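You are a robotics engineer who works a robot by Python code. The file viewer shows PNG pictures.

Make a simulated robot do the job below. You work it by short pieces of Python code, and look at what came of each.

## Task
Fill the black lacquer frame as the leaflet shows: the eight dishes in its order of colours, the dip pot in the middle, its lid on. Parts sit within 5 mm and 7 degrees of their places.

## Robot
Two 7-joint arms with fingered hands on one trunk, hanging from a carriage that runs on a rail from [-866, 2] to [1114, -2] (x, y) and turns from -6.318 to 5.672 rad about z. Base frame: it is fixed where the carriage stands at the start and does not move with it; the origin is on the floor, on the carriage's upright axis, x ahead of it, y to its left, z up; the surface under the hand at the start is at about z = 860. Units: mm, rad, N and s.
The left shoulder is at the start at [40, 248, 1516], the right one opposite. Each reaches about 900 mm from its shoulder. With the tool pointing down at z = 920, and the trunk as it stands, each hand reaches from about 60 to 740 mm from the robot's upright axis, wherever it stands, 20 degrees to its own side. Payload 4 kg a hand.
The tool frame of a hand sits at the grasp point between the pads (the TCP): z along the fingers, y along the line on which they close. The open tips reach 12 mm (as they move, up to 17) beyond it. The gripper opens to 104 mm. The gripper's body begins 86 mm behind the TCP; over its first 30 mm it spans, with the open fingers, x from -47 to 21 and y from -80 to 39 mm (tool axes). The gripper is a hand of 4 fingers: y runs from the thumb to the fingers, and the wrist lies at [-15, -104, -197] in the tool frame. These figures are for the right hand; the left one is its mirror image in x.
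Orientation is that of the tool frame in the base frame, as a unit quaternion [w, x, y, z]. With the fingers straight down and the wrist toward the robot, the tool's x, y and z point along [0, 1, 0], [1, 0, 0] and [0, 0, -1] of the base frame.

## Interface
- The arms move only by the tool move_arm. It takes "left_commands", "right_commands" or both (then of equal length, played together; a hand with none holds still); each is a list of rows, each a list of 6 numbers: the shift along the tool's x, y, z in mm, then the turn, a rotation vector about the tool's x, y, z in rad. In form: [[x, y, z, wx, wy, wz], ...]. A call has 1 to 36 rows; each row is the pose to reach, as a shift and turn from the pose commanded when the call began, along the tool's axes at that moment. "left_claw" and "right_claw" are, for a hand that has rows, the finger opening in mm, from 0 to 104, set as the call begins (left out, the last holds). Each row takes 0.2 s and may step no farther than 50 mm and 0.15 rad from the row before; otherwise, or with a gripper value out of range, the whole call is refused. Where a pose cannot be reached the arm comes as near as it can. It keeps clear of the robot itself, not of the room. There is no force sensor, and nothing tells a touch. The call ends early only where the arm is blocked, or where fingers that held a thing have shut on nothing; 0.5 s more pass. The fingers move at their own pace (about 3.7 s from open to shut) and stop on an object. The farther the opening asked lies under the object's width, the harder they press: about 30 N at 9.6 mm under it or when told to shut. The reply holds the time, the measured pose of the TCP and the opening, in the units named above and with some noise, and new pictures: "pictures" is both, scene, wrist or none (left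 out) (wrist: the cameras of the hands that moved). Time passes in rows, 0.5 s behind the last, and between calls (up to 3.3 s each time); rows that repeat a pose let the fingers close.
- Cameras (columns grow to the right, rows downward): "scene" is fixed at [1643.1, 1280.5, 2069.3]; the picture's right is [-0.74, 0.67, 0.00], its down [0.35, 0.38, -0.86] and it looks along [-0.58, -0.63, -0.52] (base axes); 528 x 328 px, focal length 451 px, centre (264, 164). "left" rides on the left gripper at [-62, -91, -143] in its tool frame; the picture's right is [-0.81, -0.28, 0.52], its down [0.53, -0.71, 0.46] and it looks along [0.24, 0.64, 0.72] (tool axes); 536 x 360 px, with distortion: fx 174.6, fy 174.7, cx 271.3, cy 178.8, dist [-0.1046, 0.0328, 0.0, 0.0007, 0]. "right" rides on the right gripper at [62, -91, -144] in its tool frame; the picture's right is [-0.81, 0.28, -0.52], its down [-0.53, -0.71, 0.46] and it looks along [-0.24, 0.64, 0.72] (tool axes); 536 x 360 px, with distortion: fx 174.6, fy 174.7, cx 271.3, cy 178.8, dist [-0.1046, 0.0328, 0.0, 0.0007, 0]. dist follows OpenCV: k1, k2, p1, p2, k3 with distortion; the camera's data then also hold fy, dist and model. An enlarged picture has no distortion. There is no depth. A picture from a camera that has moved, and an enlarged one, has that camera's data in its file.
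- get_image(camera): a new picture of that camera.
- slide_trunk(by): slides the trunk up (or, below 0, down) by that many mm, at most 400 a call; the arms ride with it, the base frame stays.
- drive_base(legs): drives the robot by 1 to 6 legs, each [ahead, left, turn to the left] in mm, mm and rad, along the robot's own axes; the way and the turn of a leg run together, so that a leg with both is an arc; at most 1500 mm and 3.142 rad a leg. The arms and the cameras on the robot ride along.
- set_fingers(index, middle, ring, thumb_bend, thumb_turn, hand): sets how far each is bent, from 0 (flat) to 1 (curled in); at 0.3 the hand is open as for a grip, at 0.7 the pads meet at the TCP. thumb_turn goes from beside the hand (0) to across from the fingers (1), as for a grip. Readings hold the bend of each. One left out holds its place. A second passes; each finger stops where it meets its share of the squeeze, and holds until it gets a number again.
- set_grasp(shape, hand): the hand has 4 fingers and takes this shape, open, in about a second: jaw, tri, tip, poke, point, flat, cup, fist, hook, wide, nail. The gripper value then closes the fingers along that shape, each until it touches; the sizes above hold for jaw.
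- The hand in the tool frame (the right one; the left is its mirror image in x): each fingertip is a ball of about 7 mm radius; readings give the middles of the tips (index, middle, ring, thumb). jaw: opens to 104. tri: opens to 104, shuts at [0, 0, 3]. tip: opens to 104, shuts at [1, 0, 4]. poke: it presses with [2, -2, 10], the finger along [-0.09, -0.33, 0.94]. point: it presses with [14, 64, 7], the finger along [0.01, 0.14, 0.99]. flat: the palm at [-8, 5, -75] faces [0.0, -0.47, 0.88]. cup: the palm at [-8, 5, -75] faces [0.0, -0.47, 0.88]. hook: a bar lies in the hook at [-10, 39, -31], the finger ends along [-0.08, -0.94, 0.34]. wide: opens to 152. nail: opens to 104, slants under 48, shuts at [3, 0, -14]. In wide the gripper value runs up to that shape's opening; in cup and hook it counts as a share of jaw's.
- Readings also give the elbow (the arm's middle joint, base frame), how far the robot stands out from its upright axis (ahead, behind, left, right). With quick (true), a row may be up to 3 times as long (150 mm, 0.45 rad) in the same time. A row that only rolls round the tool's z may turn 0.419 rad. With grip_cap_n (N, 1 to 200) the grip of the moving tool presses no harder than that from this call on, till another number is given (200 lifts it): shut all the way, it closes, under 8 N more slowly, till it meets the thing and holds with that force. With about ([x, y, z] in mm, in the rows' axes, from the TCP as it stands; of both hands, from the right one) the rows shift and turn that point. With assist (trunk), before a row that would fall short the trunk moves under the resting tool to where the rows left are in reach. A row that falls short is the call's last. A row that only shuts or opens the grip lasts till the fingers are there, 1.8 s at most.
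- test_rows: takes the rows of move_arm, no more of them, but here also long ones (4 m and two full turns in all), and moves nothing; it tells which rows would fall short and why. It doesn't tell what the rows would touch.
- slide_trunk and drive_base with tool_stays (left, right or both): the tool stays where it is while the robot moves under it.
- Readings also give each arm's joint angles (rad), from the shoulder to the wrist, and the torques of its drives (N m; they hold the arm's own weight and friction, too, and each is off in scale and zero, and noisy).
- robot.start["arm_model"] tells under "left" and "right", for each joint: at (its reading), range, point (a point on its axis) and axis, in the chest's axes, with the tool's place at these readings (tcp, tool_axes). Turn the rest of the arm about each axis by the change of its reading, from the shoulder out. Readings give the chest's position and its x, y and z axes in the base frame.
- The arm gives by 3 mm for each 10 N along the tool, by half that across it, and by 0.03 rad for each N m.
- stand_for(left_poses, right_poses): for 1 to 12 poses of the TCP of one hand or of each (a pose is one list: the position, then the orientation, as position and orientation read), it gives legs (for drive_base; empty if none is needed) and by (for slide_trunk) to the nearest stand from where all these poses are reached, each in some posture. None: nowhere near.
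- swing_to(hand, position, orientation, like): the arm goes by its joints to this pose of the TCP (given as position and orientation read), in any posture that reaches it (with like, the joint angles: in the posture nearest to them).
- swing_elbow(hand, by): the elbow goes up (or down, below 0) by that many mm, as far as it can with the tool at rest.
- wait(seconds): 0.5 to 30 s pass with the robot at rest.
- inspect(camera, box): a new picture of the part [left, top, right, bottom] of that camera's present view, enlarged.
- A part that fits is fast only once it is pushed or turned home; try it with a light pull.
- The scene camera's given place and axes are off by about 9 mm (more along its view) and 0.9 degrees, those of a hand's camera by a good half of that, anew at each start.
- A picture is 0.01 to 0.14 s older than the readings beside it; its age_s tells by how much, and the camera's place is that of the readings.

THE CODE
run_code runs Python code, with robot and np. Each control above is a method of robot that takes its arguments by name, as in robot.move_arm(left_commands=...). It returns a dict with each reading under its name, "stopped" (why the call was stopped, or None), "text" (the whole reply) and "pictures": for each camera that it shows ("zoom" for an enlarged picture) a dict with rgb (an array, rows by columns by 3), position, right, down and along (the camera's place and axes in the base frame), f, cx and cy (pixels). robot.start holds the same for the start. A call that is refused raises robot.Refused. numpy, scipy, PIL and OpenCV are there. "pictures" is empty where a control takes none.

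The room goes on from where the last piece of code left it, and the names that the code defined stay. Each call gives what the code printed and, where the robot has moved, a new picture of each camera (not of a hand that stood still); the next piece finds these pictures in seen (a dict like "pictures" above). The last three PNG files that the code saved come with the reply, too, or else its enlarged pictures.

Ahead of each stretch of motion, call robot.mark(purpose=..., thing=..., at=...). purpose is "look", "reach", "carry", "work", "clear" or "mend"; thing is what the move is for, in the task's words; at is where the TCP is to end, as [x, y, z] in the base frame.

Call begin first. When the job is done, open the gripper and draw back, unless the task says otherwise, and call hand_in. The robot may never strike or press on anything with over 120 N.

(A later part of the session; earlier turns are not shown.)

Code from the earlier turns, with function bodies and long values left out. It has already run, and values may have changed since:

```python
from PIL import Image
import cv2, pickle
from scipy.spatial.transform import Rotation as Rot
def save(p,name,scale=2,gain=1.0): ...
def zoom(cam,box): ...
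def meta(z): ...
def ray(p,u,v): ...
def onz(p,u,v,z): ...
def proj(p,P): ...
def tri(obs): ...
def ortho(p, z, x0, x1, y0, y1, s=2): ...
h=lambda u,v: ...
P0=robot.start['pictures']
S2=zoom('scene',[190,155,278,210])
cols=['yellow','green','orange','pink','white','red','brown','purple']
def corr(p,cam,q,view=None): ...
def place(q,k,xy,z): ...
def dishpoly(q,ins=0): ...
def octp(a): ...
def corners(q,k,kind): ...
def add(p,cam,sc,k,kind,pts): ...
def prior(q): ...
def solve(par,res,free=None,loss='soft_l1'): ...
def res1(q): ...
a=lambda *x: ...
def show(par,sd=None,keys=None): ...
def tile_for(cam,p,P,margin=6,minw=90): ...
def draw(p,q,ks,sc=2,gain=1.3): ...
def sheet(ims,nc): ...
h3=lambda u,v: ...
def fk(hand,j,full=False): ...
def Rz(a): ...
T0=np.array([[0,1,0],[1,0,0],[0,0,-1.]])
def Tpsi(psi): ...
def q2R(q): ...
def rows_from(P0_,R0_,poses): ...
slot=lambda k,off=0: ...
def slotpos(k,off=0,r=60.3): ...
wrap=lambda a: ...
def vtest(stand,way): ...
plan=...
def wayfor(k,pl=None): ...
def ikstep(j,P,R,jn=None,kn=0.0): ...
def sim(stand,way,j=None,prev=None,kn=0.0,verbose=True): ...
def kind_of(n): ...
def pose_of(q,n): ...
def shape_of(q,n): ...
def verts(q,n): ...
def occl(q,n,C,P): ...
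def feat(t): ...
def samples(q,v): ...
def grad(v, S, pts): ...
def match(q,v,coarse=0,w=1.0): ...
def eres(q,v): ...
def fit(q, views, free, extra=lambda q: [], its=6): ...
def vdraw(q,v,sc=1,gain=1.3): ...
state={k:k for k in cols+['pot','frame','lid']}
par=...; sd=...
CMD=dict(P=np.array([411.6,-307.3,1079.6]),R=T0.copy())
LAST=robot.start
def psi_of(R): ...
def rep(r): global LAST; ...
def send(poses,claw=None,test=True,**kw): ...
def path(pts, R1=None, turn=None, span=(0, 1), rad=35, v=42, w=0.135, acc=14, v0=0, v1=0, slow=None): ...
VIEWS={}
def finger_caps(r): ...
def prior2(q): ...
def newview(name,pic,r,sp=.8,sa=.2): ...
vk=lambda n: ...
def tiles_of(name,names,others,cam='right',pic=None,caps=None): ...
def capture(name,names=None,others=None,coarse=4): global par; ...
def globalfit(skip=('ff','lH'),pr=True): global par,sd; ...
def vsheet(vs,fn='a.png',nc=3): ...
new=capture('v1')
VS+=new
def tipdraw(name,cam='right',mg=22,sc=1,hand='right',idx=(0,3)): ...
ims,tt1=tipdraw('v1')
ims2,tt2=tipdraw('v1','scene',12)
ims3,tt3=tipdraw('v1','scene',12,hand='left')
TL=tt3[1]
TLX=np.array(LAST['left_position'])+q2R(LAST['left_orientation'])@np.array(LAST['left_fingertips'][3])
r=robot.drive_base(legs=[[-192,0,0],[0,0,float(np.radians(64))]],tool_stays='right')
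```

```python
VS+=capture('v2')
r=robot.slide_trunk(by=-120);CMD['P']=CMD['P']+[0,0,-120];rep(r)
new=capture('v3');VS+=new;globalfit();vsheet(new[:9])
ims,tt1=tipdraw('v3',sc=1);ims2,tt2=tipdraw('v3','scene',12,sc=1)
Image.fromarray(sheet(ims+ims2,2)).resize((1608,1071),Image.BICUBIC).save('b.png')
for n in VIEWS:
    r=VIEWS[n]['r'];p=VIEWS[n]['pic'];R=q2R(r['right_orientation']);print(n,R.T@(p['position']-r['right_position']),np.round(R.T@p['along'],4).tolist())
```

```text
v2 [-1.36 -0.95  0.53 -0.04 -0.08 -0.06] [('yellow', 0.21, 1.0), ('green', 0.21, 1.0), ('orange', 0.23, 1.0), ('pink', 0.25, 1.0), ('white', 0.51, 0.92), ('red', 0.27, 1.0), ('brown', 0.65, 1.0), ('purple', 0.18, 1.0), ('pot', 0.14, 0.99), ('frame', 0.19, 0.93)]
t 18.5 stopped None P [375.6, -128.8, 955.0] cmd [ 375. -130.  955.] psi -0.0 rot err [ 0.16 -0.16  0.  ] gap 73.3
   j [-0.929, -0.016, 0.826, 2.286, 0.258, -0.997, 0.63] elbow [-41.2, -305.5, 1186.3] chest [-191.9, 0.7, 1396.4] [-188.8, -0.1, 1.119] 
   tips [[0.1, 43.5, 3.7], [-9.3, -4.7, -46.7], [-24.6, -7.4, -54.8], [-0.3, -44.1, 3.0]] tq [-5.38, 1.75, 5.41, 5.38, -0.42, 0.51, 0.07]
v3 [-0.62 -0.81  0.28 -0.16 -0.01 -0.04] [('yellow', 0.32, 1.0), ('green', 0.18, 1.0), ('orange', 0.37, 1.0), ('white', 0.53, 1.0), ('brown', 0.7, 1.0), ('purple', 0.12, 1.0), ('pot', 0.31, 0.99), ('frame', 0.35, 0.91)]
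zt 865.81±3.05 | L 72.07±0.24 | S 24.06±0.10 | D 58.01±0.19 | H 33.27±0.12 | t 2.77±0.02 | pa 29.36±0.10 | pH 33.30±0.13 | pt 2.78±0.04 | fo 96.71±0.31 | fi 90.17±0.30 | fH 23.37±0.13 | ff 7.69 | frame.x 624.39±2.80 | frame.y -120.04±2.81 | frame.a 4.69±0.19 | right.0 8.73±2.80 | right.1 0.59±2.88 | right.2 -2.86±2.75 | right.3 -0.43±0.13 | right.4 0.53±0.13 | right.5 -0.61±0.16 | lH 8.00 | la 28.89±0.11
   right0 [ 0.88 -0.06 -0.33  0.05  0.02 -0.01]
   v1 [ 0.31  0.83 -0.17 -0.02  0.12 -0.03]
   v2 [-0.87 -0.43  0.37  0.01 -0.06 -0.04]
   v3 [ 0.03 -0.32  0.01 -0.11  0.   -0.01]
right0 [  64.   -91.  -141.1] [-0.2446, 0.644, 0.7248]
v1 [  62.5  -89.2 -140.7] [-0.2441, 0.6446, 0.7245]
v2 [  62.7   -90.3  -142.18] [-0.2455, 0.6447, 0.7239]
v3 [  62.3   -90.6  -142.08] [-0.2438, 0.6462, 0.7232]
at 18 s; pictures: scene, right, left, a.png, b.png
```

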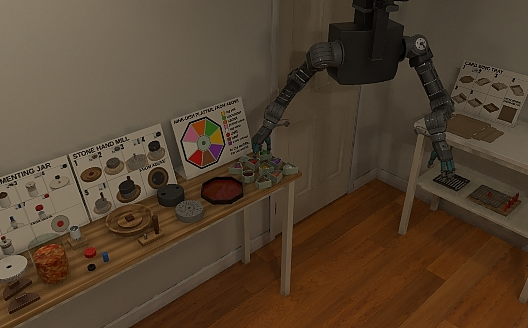

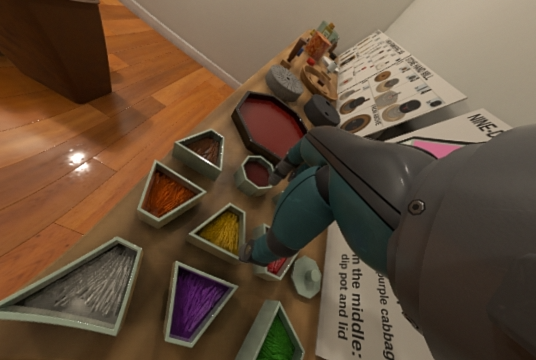

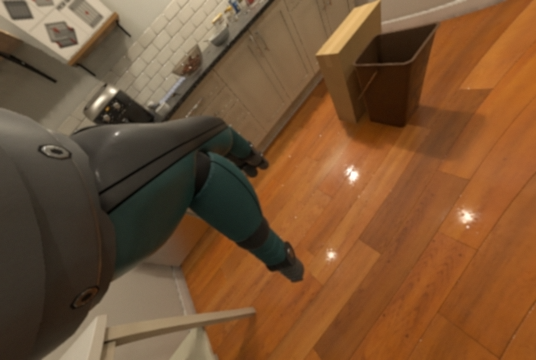

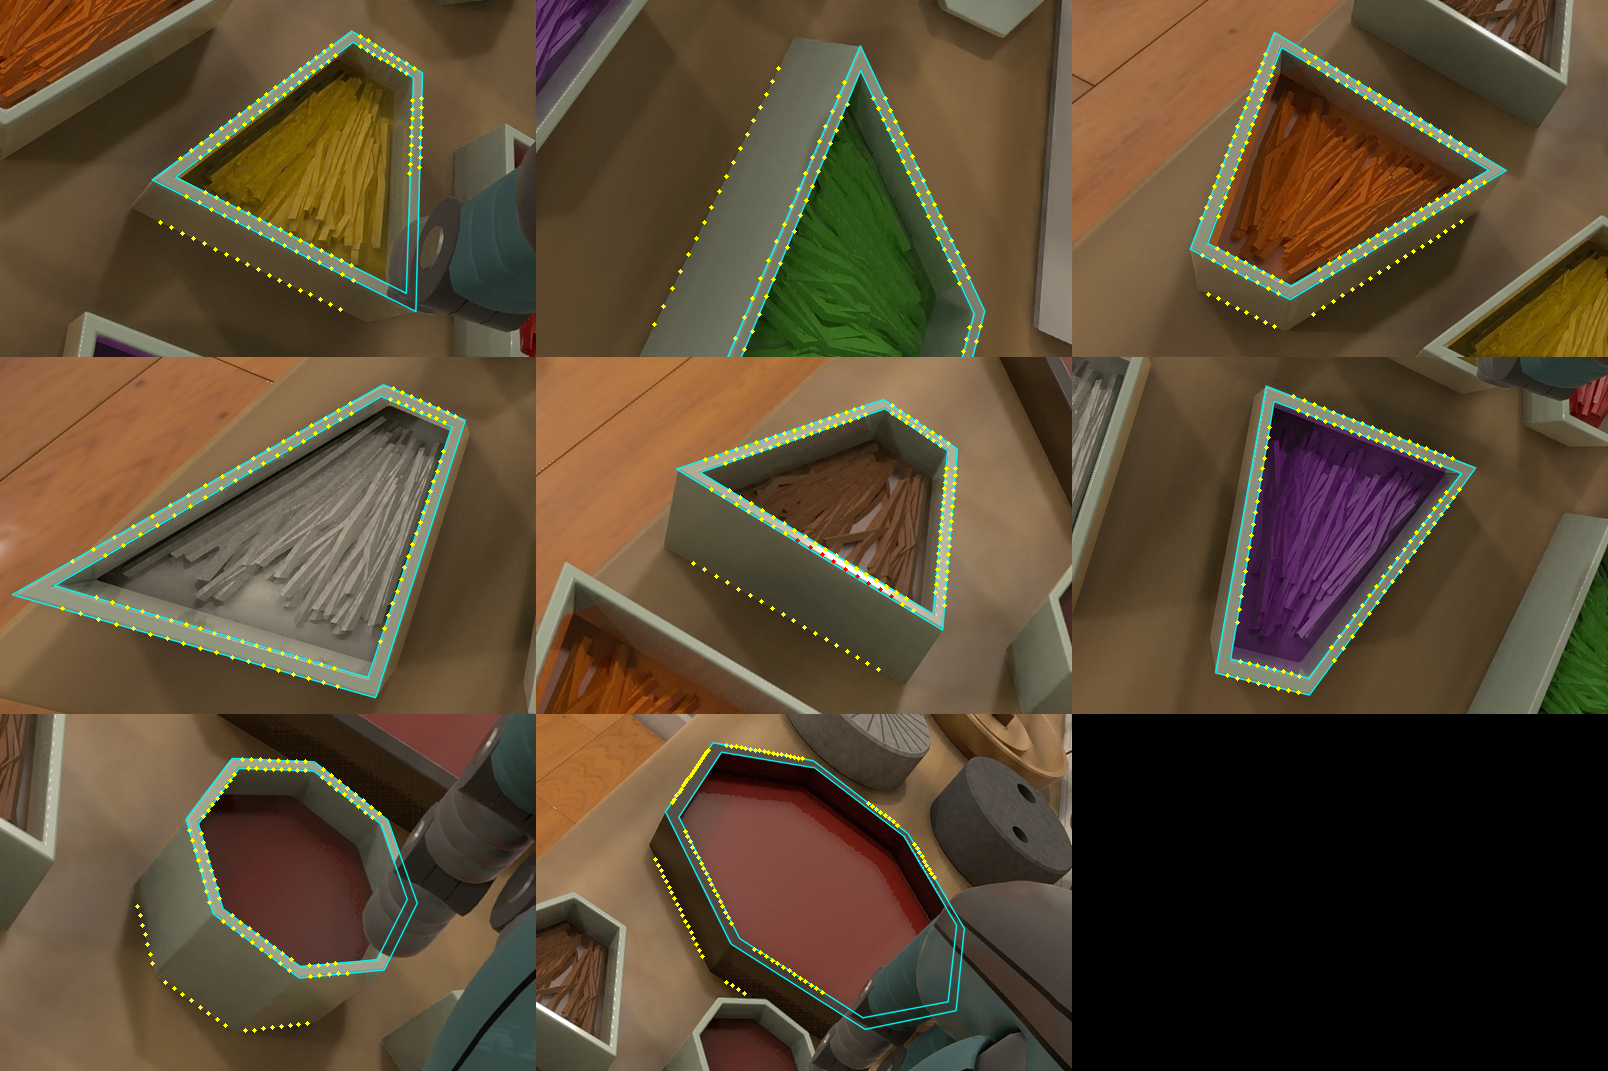

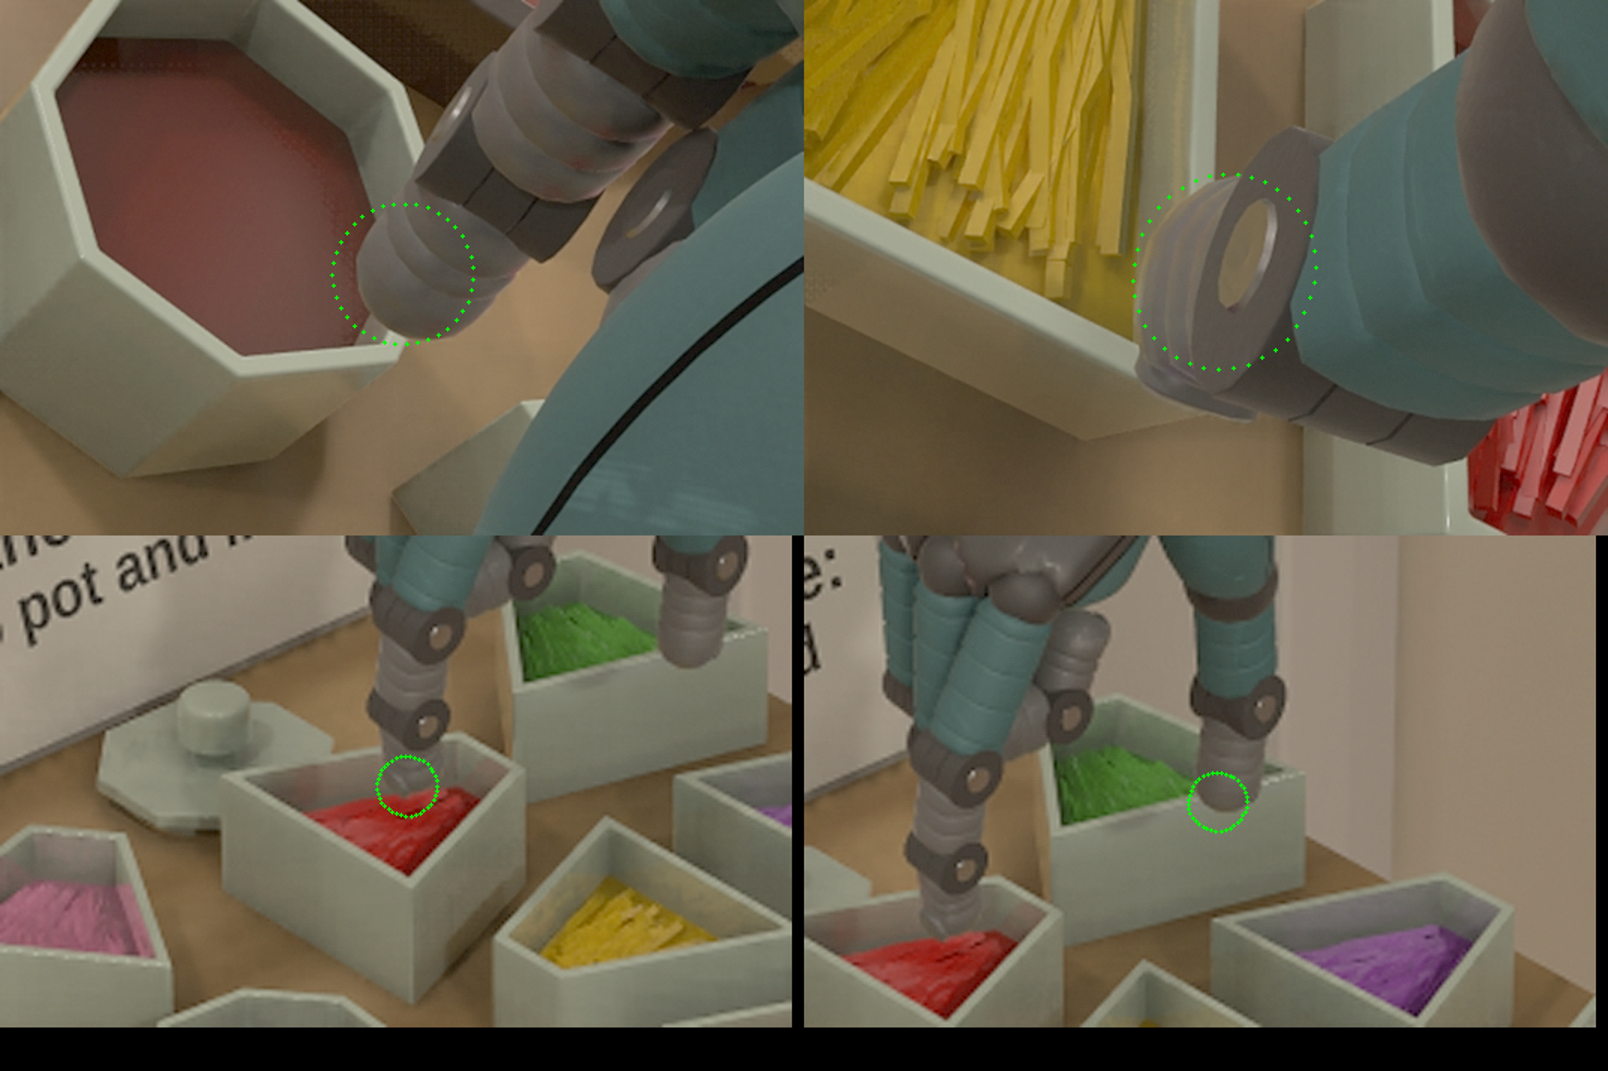

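```python
def Mof(p):
    U,_,Vt=np.linalg.svd(np.stack([p['right'],p['down'],p['along']],1));return U@Vt
MN=T0.T@Mof(P0['right']);CN=np.array([62.7,-90.4,-141.8])
def toolpose(q,name):
    p=VIEWS[name]['pic'];M=Mof(p);d=np.array([q[k] for k in vk(name)])
    R=M@cv2.Rodrigues(np.radians(d[3:]))[0]@MN.T
    return p['position']+M@d[:3]-R@CN,R
f15=lambda u,v,c,r_:np.array([(u+.5)/1.5-.5-536*c,(v+.5)/1.5-.5-357*r_])
TIPOBS=[(tt1[0],'right','v3',0,f15(424,270,0,0),7),(tt1[1],'right','v3',3,f15(1235,297,1,0),16),(tt2[0],'scene','v3',0,f15(411,766,0,1),3),(tt2[1],'scene','v3',3,f15(1229,782,1,1),3)]
def tipres(q):
    r=[]
    for t,cam,vw,i,uv,s_ in TIPOBS:
        P,R=toolpose(q,vw);X=P+R@np.array(VIEWS[vw]['r']['right_fingertips'][i])
        r+=list((proj(corr(t,cam,q,vw if cam=='right' else None),X)-uv)/s_)
    r+=list((proj(corr(TL,'scene',q),TLX)-[817-536,869-714])/5)
    return r
def prior2(q):
    r=prior(q)+tipres(q)
    for v in VIEWS: r+=[q[f'{v}.{i}']/(VIEWS[v]['sp'] if i<3 else VIEWS[v]['sa']) for i in range(6)]
    return r
globalfit();print(np.array(tipres(par)));print(toolpose(par,'v3'))
show(par,sd,[k for k in par if k.split('.')[0] in cols+['pot','lid','left','scene']])
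# floor height of the frame from the far inner corners
s2=corr(S2,'scene',par)
for uv in[(464,447),(742,444),(247,562)]:
    o,d=ray(s2,*h3(*uv));Cn=corners(par,'frame','i');tt=((Cn-o)[:,:2]@d[:2])/(d[:2]@d[:2]);X=o+tt[:,None]*d;e=np.linalg.norm((X-Cn)[:,:2],axis=1)+.05*np.abs(X[:,2]-par['zt']);i=e.argmin();print(X[i,2]-par['zt'],e[i])
```

```text
zt 861.89±1.02 | L 72.11±0.21 | S 24.07±0.09 | D 58.04±0.17 | H 33.29±0.11 | t 2.78±0.02 | pa 29.38±0.09 | pH 33.31±0.12 | pt 2.78±0.04 | fo 96.77±0.28 | fi 90.22±0.27 | fH 23.38±0.13 | ff 7.69 | frame.x 627.00±1.02 | frame.y -120.04±0.98 | frame.a 4.75±0.17 | right.0 7.76±0.66 | right.1 0.76±0.94 | right.2 1.55±0.82 | right.3 -0.39±0.12 | right.4 0.50±0.12 | right.5 -0.66±0.14 | lH 8.00 | la 28.90±0.11
   right0 [ 0.94 -0.18 -0.26  0.04  0.02 -0.01]
   v1 [ 0.29  0.85 -0.22 -0.02  0.13 -0.03]
   v2 [-0.9  -0.4   0.32  0.01 -0.06 -0.03]
   v3 [-0.03 -0.25 -0.01 -0.11  0.01 -0.01]
[-0.27  0.17  0.16 -0.19  0.66  0.02 -1.04  0.1  -0.01  0.42]
(array([ 375.74, -129.15,  955.55]), array([[-0.,  1.,  0.],
       [ 1.,  0.,  0.],
       [ 0.,  0., -1.]]))
yellow.x 366.33±0.80 | yellow.y -116.51±0.85 | yellow.a 179.79±0.17 | green.x 271.98±0.93 | green.y -230.10±0.99 | green.a 74.57±0.17 | orange.x 363.44±0.82 | orange.y -36.37±0.89 | orange.a -0.67±0.17 | pink.x 460.03±0.85 | pink.y -216.19±0.88 | pink.a 37.75±0.20 | white.x 277.02±0.89 | white.y -38.21±0.96 | white.a 179.80±0.18 | red.x 365.79±0.82 | red.y -194.46±0.88 | red.a -0.20±0.19 | brown.x 458.18±0.83 | brown.y -36.93±0.86 | brown.a 181.33±0.17 | purple.x 281.71±0.86 | purple.y -120.34±0.93 | purple.a 2.04±0.18 | pot.x 469.32±0.81 | pot.y -123.05±0.84 | pot.a -4.92±0.23 | scene.0 -0.82±4.95 | scene.1 5.35±1.21 | scene.2 7.40±6.10 | scene.3 -0.29±0.03 | scene.4 0.11±0.13 | scene.5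 -0.12±0.08 | left.0 -2.18±1.28 | left.1 6.18±0.98 | left.2 10.25±0.87 | left.3 0.04±0.09 | left.4 -0.09±0.10 | left.5 0.17±0.13 | lid.x 364.51±0.90 | lid.y -268.57±0.96 | lid.a -0.17±0.63
8.269870106295343 0.8117399996681538
7.757159646237483 0.4248209578516207
8.14314166896304 0.927598325157045
at 18 s; pictures: none, as the robot has not moved
```

```python
par['ff']=8.0
def hold(n=1): return [(CMD['P'].copy(),CMD['R'].copy())]*n
def pickpose(k):
    a=par[k+'.a'];a+=180*np.round((plan[k][0]-a)/180)
    return np.array([par[k+'.x'],par[k+'.y'],par['zt']+par['H']-2.7]),a
G,a=pickpose('yellow');G=G-[.4,.5,.2]
r=send(path([G+[0,0,35],G],Tpsi(a),slow=(12,9)),claw=67)
r=send(hold(),claw=0,grip_cap_n=10,test=False)
def scenezoom(X,mg=22,fn=None,sc=2):
    u,v=proj(corr(P0['scene'],'scene',par),X);t=zoom('scene',[int(u-mg*1.6),int(v-mg),int(u+mg*1.6),int(v+mg)])
    if fn: save(t,fn,sc,1.6)
    return t
scenezoom(G,28,'a.png');save(zoom('right',[170,130,350,290]),'b.png',2,1.4)
```

```text
t 19.7 stopped None P [366.8, -116.5, 890.5] cmd [ 365.93 -117.01  892.27] psi -0.0 rot err [ 0.16 -0.16  0.21] gap 67.0
   j [-0.888, -0.019, 0.696, 2.145, 0.112, -0.869, 0.707] elbow [-41.8, -289.7, 1172.4] chest [-191.9, 0.7, 1395.9] [-188.8, -0.1, 1.119] 
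   tips [[0.8, 40.2, 4.2], [-9.3, -4.7, -46.7], [-24.6, -7.4, -54.8], [0.4, -41.2, 3.6]] tq [-5.16, 1.52, 5.24, 5.98, -0.42, 0.46, 0.06]
t 21.2 stopped None P [366.8, -116.7, 890.6] cmd [ 365.93 -117.01  892.27] psi -0.0 rot err [ 0.08 -0.08  0.21] gap 52.0
   j [-0.888, -0.019, 0.696, 2.145, 0.112, -0.871, 0.707] elbow [-41.8, -289.7, 1172.4] chest [-192.0, 0.7, 1395.9] [-188.8, -0.1, 1.119] 
   tips [[-0.2, 31.9, 3.9], [-8.8, -3.9, -52.4], [-25.1, -6.8, -61.0], [-0.2, -36.0, 3.6]] tq [-5.11, 1.74, 5.25, 5.8, -0.42, 0.51, 0.11]
at 21 s; pictures: scene, right, a.png, b.png
```

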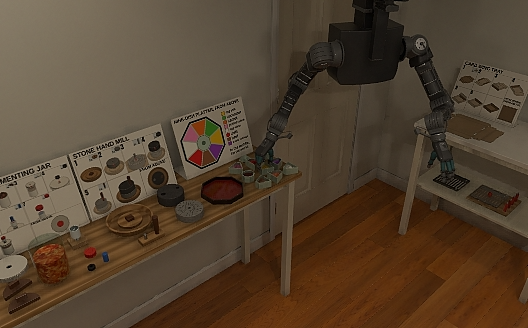

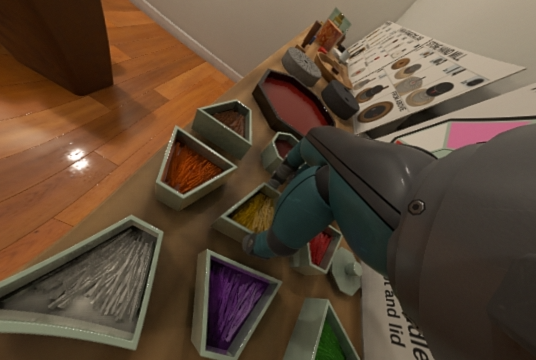

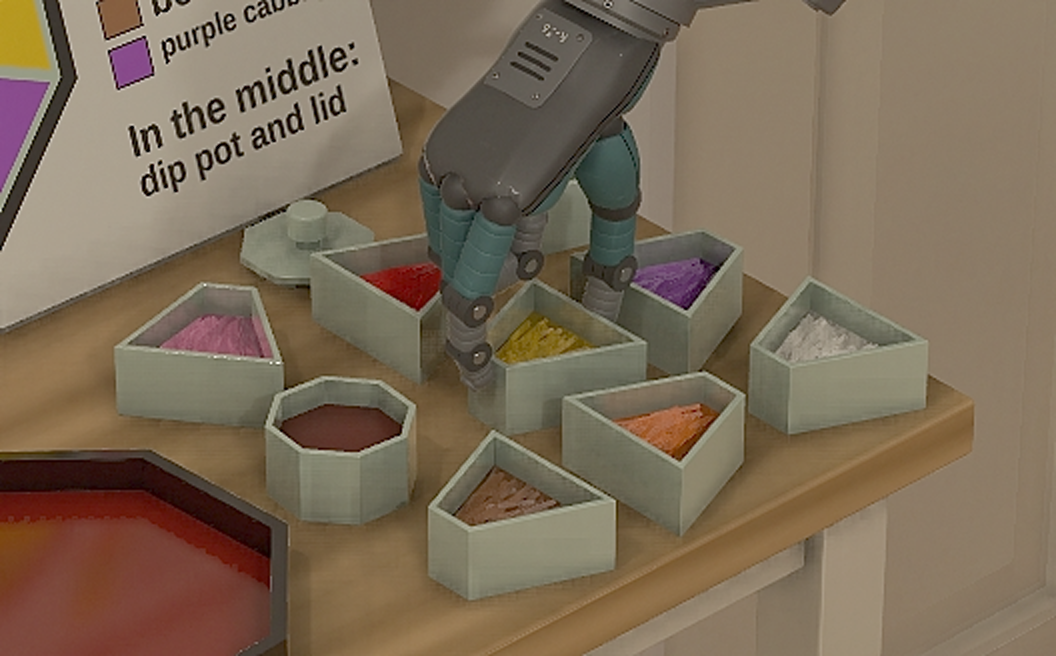

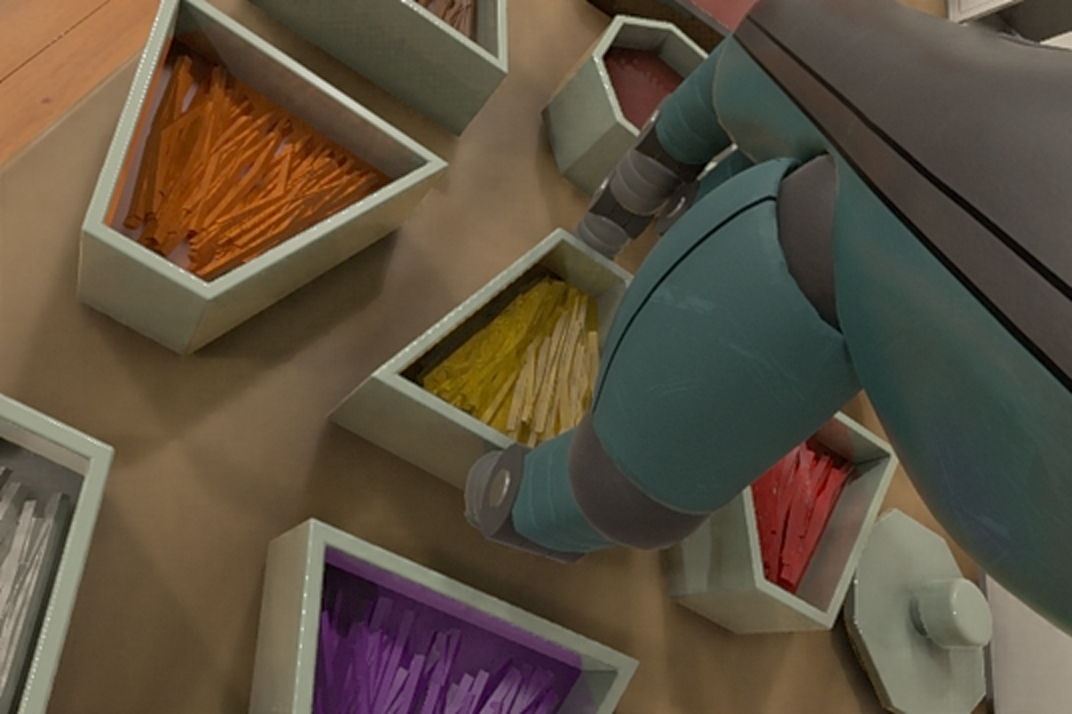

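```python
import inspect as _i, types
def samples(q,v):
    t,n=v['p'],v['n'];p=corr(t,v['cam'],q,v['view']);V=verts(q,n);m=len(V)//3;C=p['position'];k=kind_of(n)
    up=pose_of(q,n)[1][:,2];I=[];sg=[];NN=[]
    for e in range(m):
        f=(e+1)%m;nr=np.cross(up,V[f]-V[e]);nr/=np.linalg.norm(nr);dv=C-(V[e]+V[f])/2;fr=nr@dv/np.linalg.norm(dv)
        ns=int(np.clip(np.linalg.norm(V[f]-V[e])/(2 if '@h' in n else 3),5,30 if '@h' in n else 18))
        use=[]
        if k=='frame':
            if fr<-.03: use.append((0,-1))
            if fr>.03:
                use.append((2*m,-1))
                if not any('@f' in o for o in v['others']): use.append((m,2))
        elif k=='lid': use.append((0,1) if fr<0 else (2*m,1))
        else:
            use.append((m,-1))
            if fr<-.01 or fr>.12: use.append((0,1))
            if fr>.12 and '@f' not in n: use.append((2*m,1))
        for b,s_ in use:
            for u in np.linspace(.08,.92,ns): I.append((b+e,b+f,u));sg.append(s_);NN.append(nr)
    I=np.array(I);a,b,u=I[:,0].astype(int),I[:,1].astype(int),I[:,2:];sg=np.array(sg);NN=np.array(NN)
    P=V[a]*(1-u)+V[b]*u;uv=proj(p,P);tg=proj(p,P+(V[b]-V[a])*.01)-uv;tg/=np.linalg.norm(tg,axis=1)[:,None]+1e-12
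    nn=np.c_[-tg[:,1],tg[:,0]];o=((proj(p,P+NN*.5)-uv)*nn).sum(1)*2;nn*=np.sign(o)[:,None];ppm=np.abs(o)
    Hh,W=t['rgb'].shape[:2];ok=(uv[:,0]>4)&(uv[:,0]<W-5)&(uv[:,1]>4)&(uv[:,1]<Hh-5)
    for o_ in v['others']:
        if o_!=n: ok&=~occl(q,o_,C,P)
    for A,B,r in v.get('caps',[]):
        for s_ in np.linspace(0,1,8):
            X=A+(B-A)*s_-C;d=P-C;Ld=np.linalg.norm(d,axis=1);tt=(d@X)/Ld
            ok&=~((X@X-tt**2<r*r)&(tt<Ld+r*.5))
    return dict(a=a[ok],b=b[ok],u=u[ok],uv=uv[ok],nn=nn[ok],tg=tg[ok],sg=sg[ok],ppm=ppm[ok])
def finger_caps(r):
    P=np.array(r['right_position']);R=q2R(r['right_orientation']);ft=np.array(r['right_fingertips']);W=lambda x:P+R@np.array(x,float)
    i,t=ft[0],ft[3]
    return [(W(i),W(i+[2,6,-25]),9),(W(i+[2,6,-25]),W([5,max(40,i[1]+8),-60]),13),(W(t),W(t+[0,-8,-28]),10.5),(W(t+[-1,-8,-32]),W([-5,-46,-85]),15),(W([-8,-45,-90]),W([-8,30,-80]),24),(W([-8,-45,-95]),W([-15,-80,-140]),30),(W(ft[1]),W(ft[1]+[0,35,28]),13),(W(ft[2]),W(ft[2]+[0,35,28]),13),(W([-22,35,-30]),W([-22,35,-80]),22)]
PK=('x','y','z','a','rx','ry')
def setpose(n,t,R):
    a=np.degrees(np.arctan2(R[1,0],R[0,0]));rv=np.degrees(Rot.from_matrix(Rz(-a)@R).as_rotvec())
    for k,x in zip(PK,[*t,a,rv[0],rv[1]]): par[f'{n}.{k}']=float(x)
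HELD={}
def measure_held(k,name,first=False,coarse=3,usescene=True):
    global par,VS
    n=f'{k}@h{name}'
    if first: setpose(n,*pose_of(par,state.pop(k) if k in state else k))
    else:
        P=np.array(LAST['right_position']);R=q2R(LAST['right_orientation']);setpose(n,P+R@HELD['t'],R@HELD['R'])
    oth=list(state.values())+[n]
    new=capture(name,list(state.values()),oth);VS+=new
    P,R=toolpose(par,name)
    if not first: setpose(n,P+R@HELD['t'],R@HELD['R'])
    hv=tiles_of(name,[n],oth)
    if usescene: hv.append(dict(p=scenezoom(pose_of(par,n)[0]+[0,0,15],28),cam='scene',view=None,n=n,others=oth,caps=finger_caps(LAST)))
    ks=[f'{n}.{x}' for x in PK];q0={x:par[x] for x in ks}
    for c,w in((coarse,1.3),(0,1.2),(0,1.0),(0,.8)):
        for v in hv: match(par,v,c,w)
        par,sd_=fit(par,hv,ks,lambda q:[(q[x]-q0[x])/3 for x in ks])
    show(par,sd_,ks);t,Ro=pose_of(par,n)
    HELD.update(t=R.T@(t-P),R=R.T@Ro,n=n,view=name,k=k)
    print('in hand',HELD['t'],'up',HELD['R'][:,2],'yaw %.2f'%np.degrees(np.arctan2(HELD['R'][0,0],HELD['R'][1,0])),'| tool-cmd',P-CMD['P'],np.degrees(Rot.from_matrix(R@CMD['R'].T).as_rotvec()))
    Image.fromarray(sheet([vdraw(par,v,1.5) for v in hv],2)).save('a.png')
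    return new,hv
new,hv=measure_held('yellow','y1',first=True)
```

```text
y1 [ 0.77 -2.1   1.43 -0.09  0.06 -0.07] [('green', 0.39, 1.0), ('orange', 0.49, 1.0), ('white', 0.35, 1.0), ('brown', 0.35, 1.0), ('purple', 0.26, 1.0), ('pot', 0.36, 0.98), ('frame', 0.49, 0.81)]
yellow@hy1.x 365.57±0.09 | yellow@hy1.y -116.73±0.15 | yellow@hy1.z 861.94±0.08 | yellow@hy1.a 179.80±0.16 | yellow@hy1.rx 0.11±0.23 | yellow@hy1.ry -0.00±0.17
in hand [ 0.02 -1.02 30.05] up [ 0.  0. -1.] yaw 179.73 | tool-cmd [ 0.6   0.25 -0.28] [ 0.03 -0.13  0.28]
at 21 s; pictures: a.png
```

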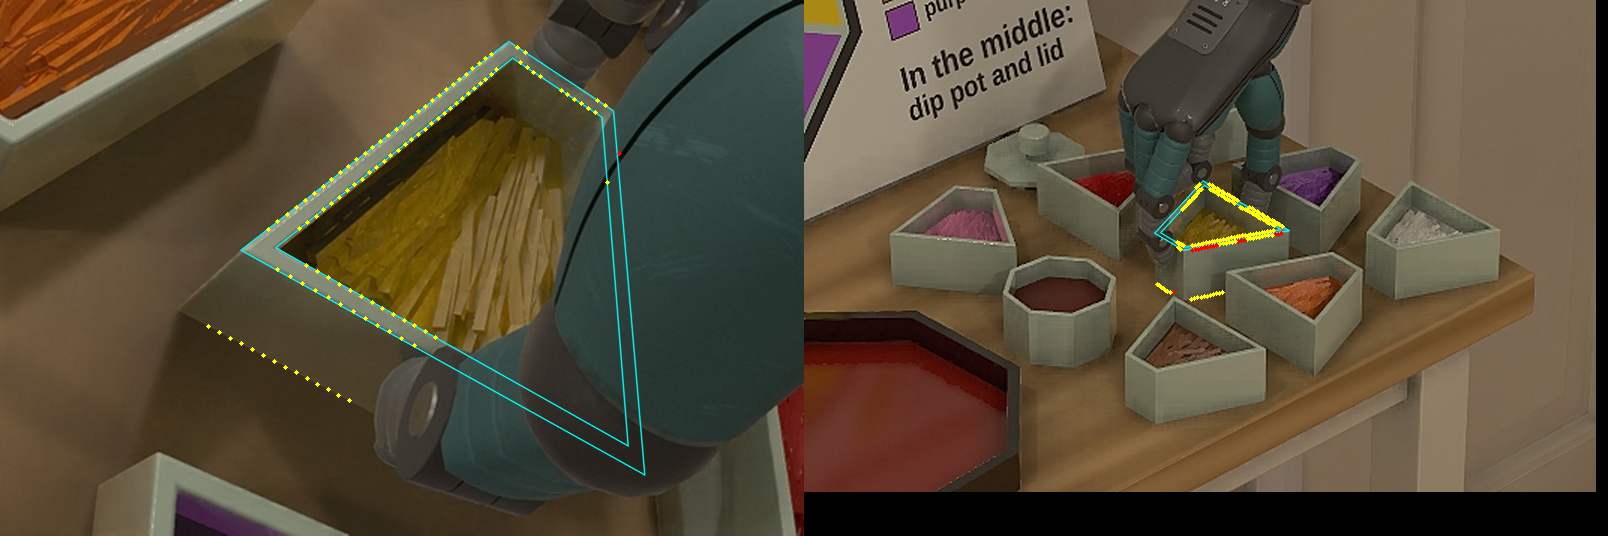

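```python
BIAS=dict(zip(cols,[.6,.4,.2,0,-.2,-.4,-.6,0]))
def target(k,inw=0,lat=0,up=0):
    a=slot(k);R=Rz(a)
    return np.array([par['frame.x'],par['frame.y'],par['zt']+par['ff']+up])+R@[par['fi']-par['D']/2-.6-inw,BIAS[k]+lat,0],R
def cmd_for(t,R,local=True):
    # the commanded pose that brings the held thing to (t,R)
    Rt=R@HELD['R'].T;Pt=t-Rt@HELD['t']
    P,Rm=toolpose(par,HELD['view']);Pc,Rc=VIEWS[HELD['view']]['cmd']
    return Pt-(P-Pc),(Rm@Rc.T).T@Rt
robot.mark(purpose='carry',thing='yellow dish (egg yolk)',at=[float(x) for x in cmd_for(*target('yellow'))[0]])
Ph,Rh=cmd_for(*target('yellow',3,0,21));Pc=CMD['P'].copy()
r=send(path([[Pc[0],Pc[1],950],[Ph[0],Ph[1],950],Ph],Rh,rad=22,acc=11))
new,hv=measure_held('yellow','y2');vsheet(new[:9],'b.png')
print(target('yellow',3,0,21)[0],slot('yellow'))
```

```text
t 23.9 stopped None P [570.6, -124.9, 922.1] cmd [ 570.01 -125.67  921.22] psi 4.8 rot err [ 0.13 -0.08  0.04] gap 51.9
   j [-0.679, 0.531, 0.817, 1.637, 0.518, -0.885, 0.517] elbow [148.4, -287.9, 1174.8] chest [-192.0, 0.7, 1396.0] [-188.8, -0.1, 1.119] 
   tips [[-0.2, 31.9, 3.9], [-8.8, -3.0, -58.6], [-25.3, -5.8, -66.7], [-0.2, -36.0, 3.6]] tq [-1.25, 6.86, 8.17, 5.19, -0.3, 0.56, 0.07]
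y2 [ 0.1   0.88  0.53  0.18  0.02 -0.05] [('pink', 0.21, 0.96), ('brown', 0.23, 1.0), ('pot', 0.37, 1.0), ('frame', 0.41, 0.83)]
yellow@hy2.x 569.51±0.10 | yellow@hy2.y -125.71±0.14 | yellow@hy2.z 891.32±0.07 | yellow@hy2.a -175.28±0.15 | yellow@hy2.rx 0.38±0.23 | yellow@hy2.ry -0.05±0.17
in hand [-0.42 -1.14 30.34] up [ 0.01  0.01 -1.  ] yaw 179.79 | tool-cmd [0.49 0.33 0.45] [ 0.15 -0.23  0.19]
[ 569.65 -125.41  890.89] 184.7503238146956
at 24 s; pictures: scene, right, a.png, b.png
```

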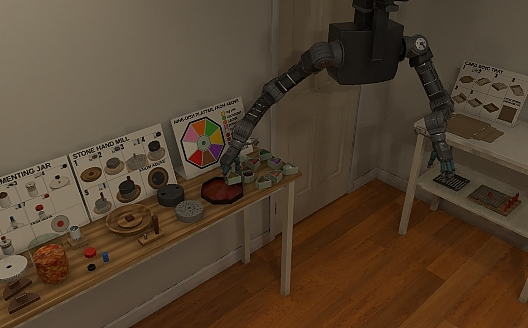

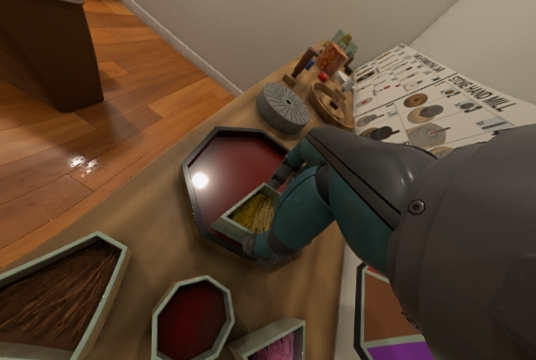

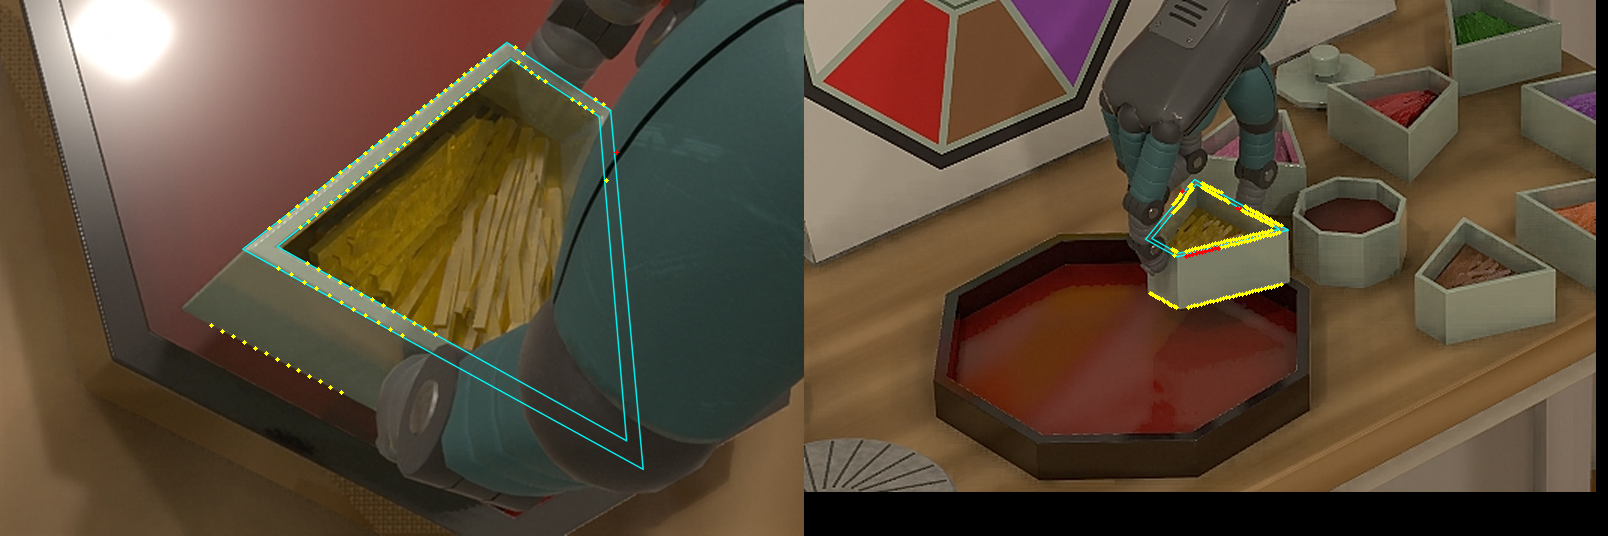

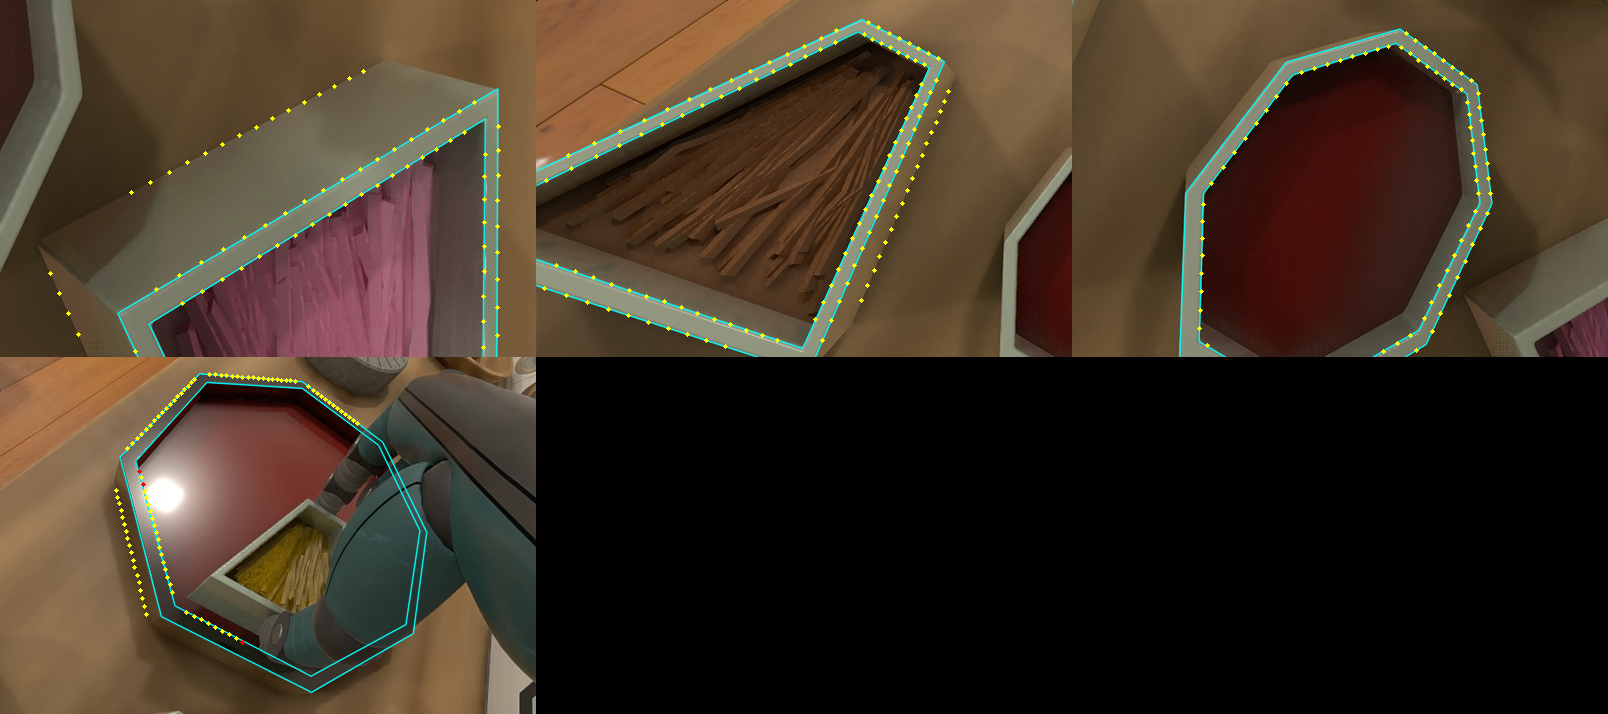

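```python
def rel(n,k):
    t,R=pose_of(par,n);t0,R0=target(k);d=R0.T@(t-t0);return f'{n}: out {d[0]:.2f} lat {d[1]:.2f} up {d[2]:.2f} rot '+str(np.degrees(Rot.from_matrix(R0.T@R).as_rotvec()))
Pm,_=cmd_for(*target('yellow',2.3,0,9));Pf,Rf=cmd_for(*target('yellow',0,0,-.2))
r=send(path([Pm,Pf],Rf,rad=4,v=7,acc=4))
new,hv=measure_held('yellow','y3');print(rel(HELD['n'],'yellow'))
```

```text
t 25.2 stopped None P [566.1, -125.2, 900.6] cmd [ 567.14 -125.82  899.59] psi 4.6 rot err [-0.26 -0.06 -0.15] gap 51.9
   j [-0.654, 0.515, 0.785, 1.593, 0.492, -0.84, 0.513] elbow [144.2, -283.5, 1165.4] chest [-192.0, 0.7, 1396.0] [-188.8, -0.1, 1.119] 
   tips [[-0.2, 31.9, 3.9], [-8.8, -3.0, -58.6], [-25.3, -5.8, -66.7], [-0.2, -36.0, 3.6]] tq [-2.06, 7.0, 8.39, 5.15, -0.33, 0.56, 0.07]
y3 [ 0.5  -1.01  0.26  0.06  0.   -0.06] [('pink', 0.2, 0.95), ('brown', 0.23, 1.0), ('pot', 0.48, 1.0), ('frame', 0.32, 0.89)]
yellow@hy3.x 566.72±0.13 | yellow@hy3.y -125.13±0.14 | yellow@hy3.z 870.21±0.09 | yellow@hy3.a -175.34±0.16 | yellow@hy3.rx 0.26±0.22 | yellow@hy3.ry -0.00±0.21
in hand [-0.37 -1.05 30.25] up [ 0.01  0.   -1.  ] yaw 179.88 | tool-cmd [0.48 1.04 0.88] [-0.29 -0.19  0.01]
yellow@hy3: out -0.10 lat -0.52 up 0.33 rot [ 0.26 -0.   -0.09]
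at 25 s; pictures: scene, right, a.png
```

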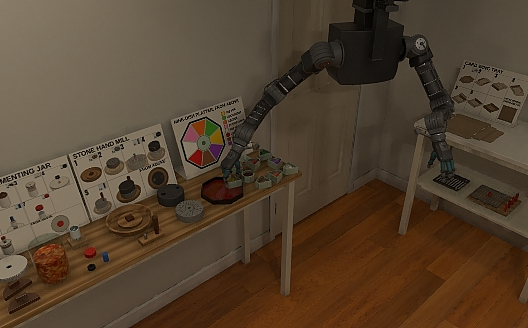

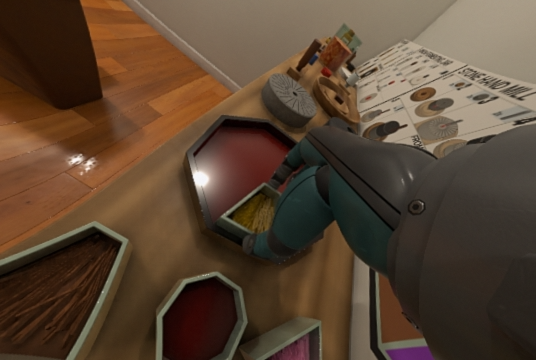

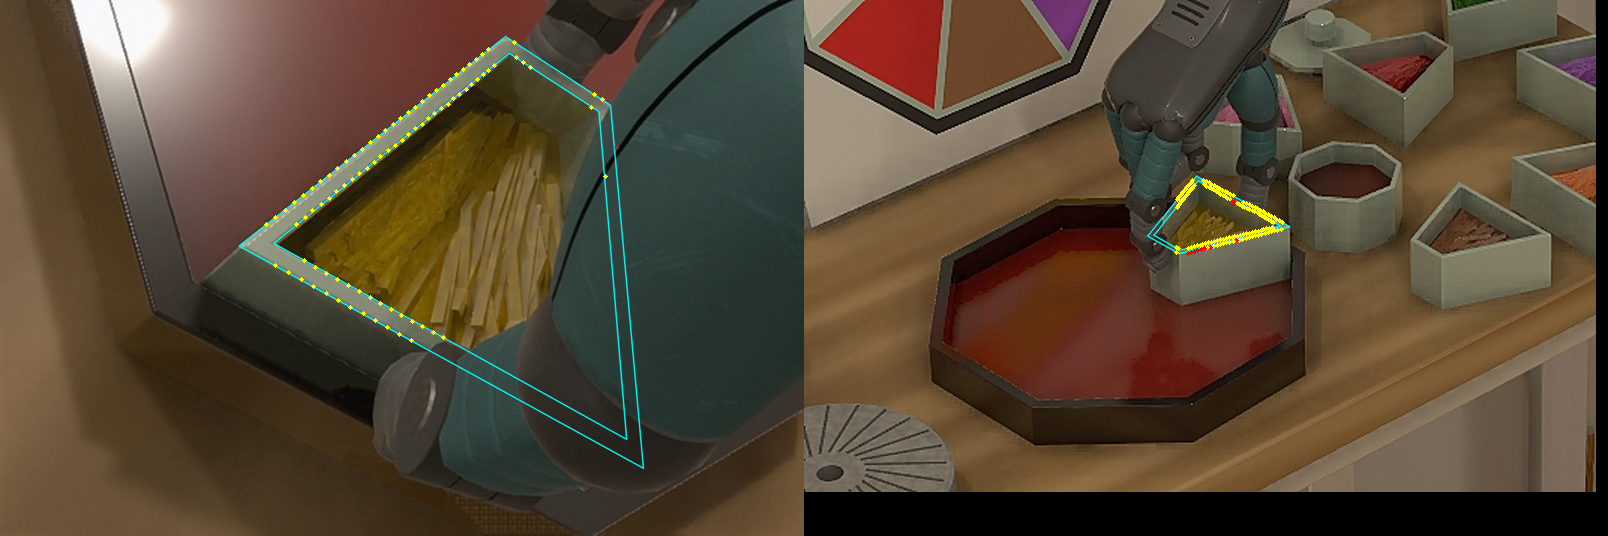

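```python
NAME=dict(yellow='yellow dish (egg yolk)',green='green dish (cucumber)',orange='orange dish (carrot)',pink='pink dish (pickled radish)',white='white dish (egg white)',red='red dish (chilli)',brown='brown dish (beef)',purple='purple dish (purple cabbage)')
fl=lambda P:[round(float(x),1) for x in P]
OFF=np.array([.5,.5,.2])
def simposes(poses):
    j=np.array(LAST['right_joint angles']);A=np.array(LAST['chest axes']).T;c=np.array(LAST['chest position']);ey=0;mx=0;lo=j.copy();hi=j.copy();em=0
    for P,R in poses:
        j2,e,pts=ikstep(j,A.T@(P-c),A.T@R);mx=max(mx,np.abs(j2-j).max());j=j2;el=A@pts[3]+c;ey=min(ey,el[1]);lo=np.minimum(lo,j);hi=np.maximum(hi,j);em=max(em,e)
    print('sim rows',len(poses),'end j',j,'elbow',np.round(el),'min elbow y %.0f max step %.2f err %.3f'%(ey,mx,em))
    return ey
def release(k):
    t,R=pose_of(par,HELD['n']);n=k+'@f'
    if t[2]>par['zt']+par['ff']+3: t,R=target(k)
    par[n+'.x'],par[n+'.y'],par[n+'.a']=float(t[0]),float(t[1]),float(np.degrees(np.arctan2(R[1,0],R[0,0])));state[k]=n
    robot.mark(purpose='clear',thing=NAME[k],at=fl(CMD['P']))
    send(hold(),claw=67,test=False)
def reach_path(k,zc=945):
    G,a=pickpose(k);G=G-OFF;Pc=CMD['P'].copy();cur=CUR['psi']+wrap(psi_of(CMD['R'])-CUR['psi'])
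    pts=[[Pc[0],Pc[1],zc],[G[0],G[1],zc-8],G];L=np.linalg.norm(G[:2]-Pc[:2])+80
    return path(pts,Tpsi(a),turn=a-cur,span=(28/L,1-26/L),rad=22,slow=(12,9)),G,a
def pick(k):
    ps,G,a=reach_path(k)
    assert simposes(ps)>-350
    robot.mark(purpose='reach',thing=NAME[k],at=fl(G))
    send(ps);CUR['psi']=a
CUR=dict(psi=5)
release('yellow');pick('green')
new=capture('g0');VS+=new;globalfit();P,R=toolpose(par,'g0');print('tool',P,psi_of(R),'want',pickpose('green'))
scenezoom(P,28,'a.png')
```

```text
t 26.5 stopped None P [566.9, -125.3, 899.1] cmd [ 567.14 -125.82  899.59] psi 4.9 rot err [ 0.06 -0.04  0.1 ] gap 68.2
   j [-0.654, 0.513, 0.785, 1.59, 0.501, -0.834, 0.51] elbow [144.2, -283.5, 1165.4] chest [-191.9, 0.7, 1396.0] [-188.8, -0.1, 1.119] 
   tips [[0.0, 39.7, 3.4], [-9.8, -3.2, -47.2], [-25.3, -7.3, -56.6], [0.1, -41.9, 2.6]] tq [-2.17, 7.4, 7.97, 4.93, -0.24, 0.47, 0.08]
sim rows 19 end j [-0.45 -0.29  1.02  2.1  -0.38 -1.83  1.85] elbow [ -67. -155. 1103.] min elbow y -290 max step 0.13 err 0.000
t 30.8 stopped None P [271.7, -231.7, 893.2] cmd [ 271.48 -230.6   892.27] psi -105.3 rot err [ 0.1  -0.13  0.14] gap 68.1
   j [-0.773, -0.035, 0.764, 2.101, -0.01, -1.899, 2.232] elbow [-33.8, -265.8, 1148.4] chest [-191.6, 0.5, 1395.8] [-188.8, -0.1, 1.119] 
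   tips [[0.0, 39.7, 3.4], [-8.9, -3.8, -46.6], [-24.8, -7.3, -54.6], [0.1, -41.9, 2.6]] tq [-5.72, 2.44, 4.76, 5.53, -0.52, -0.22, 0.05]
g0 [-0.81 -1.44 -0.21 -0.21  0.05 -0.13] [('green', 0.7, 0.8), ('pink', 0.27, 1.0), ('red', 0.42, 1.0), ('purple', 0.3, 1.0), ('lid', 0.65, 0.88)]
zt 861.84±0.79 | L 72.17±0.14 | S 24.07±0.07 | D 58.08±0.11 | H 33.33±0.08 | t 2.78±0.01 | pa 29.38±0.06 | pH 33.35±0.08 | pt 2.81±0.03 | fo 96.92±0.19 | fi 90.15±0.18 | fH 23.19±0.10 | ff 8.00 | frame.x 626.49±0.68 | frame.y -119.49±0.69 | frame.a 4.76±0.13 | right.0 7.48±0.47 | right.1 0.33±0.57 | right.2 1.33±0.62 | right.3 -0.42±0.09 | right.4 0.51±0.09 | right.5 -0.72±0.11 | lH 8.00 | la 28.96±0.08
   right0 [ 0.88  0.03 -0.6   0.04 -0.01  0.01]
   v1 [ 0.07  1.17 -0.57 -0.02  0.1   0.01]
   v2 [-1.12 -0.07 -0.03  0.01 -0.08  0.01]
   v3 [-0.25  0.19 -0.35 -0.1  -0.03  0.04]
   y1 [ 0.54 -1.62  1.08 -0.08  0.03 -0.01]
   y2 [-0.24  1.21  0.34  0.18 -0.02 -0.02]
   y3 [ 0.15 -0.67  0.06  0.07 -0.04 -0.04]
   g0 [-0.13 -0.45 -0.21 -0.16  0.07 -0.08]
tool [ 272.45 -229.32  892.09] -105.33955349509839 want (array([ 271.4 , -229.69,  892.47]), np.float64(-105.39843600456568))
at 31 s; pictures: scene, right, a.png
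```

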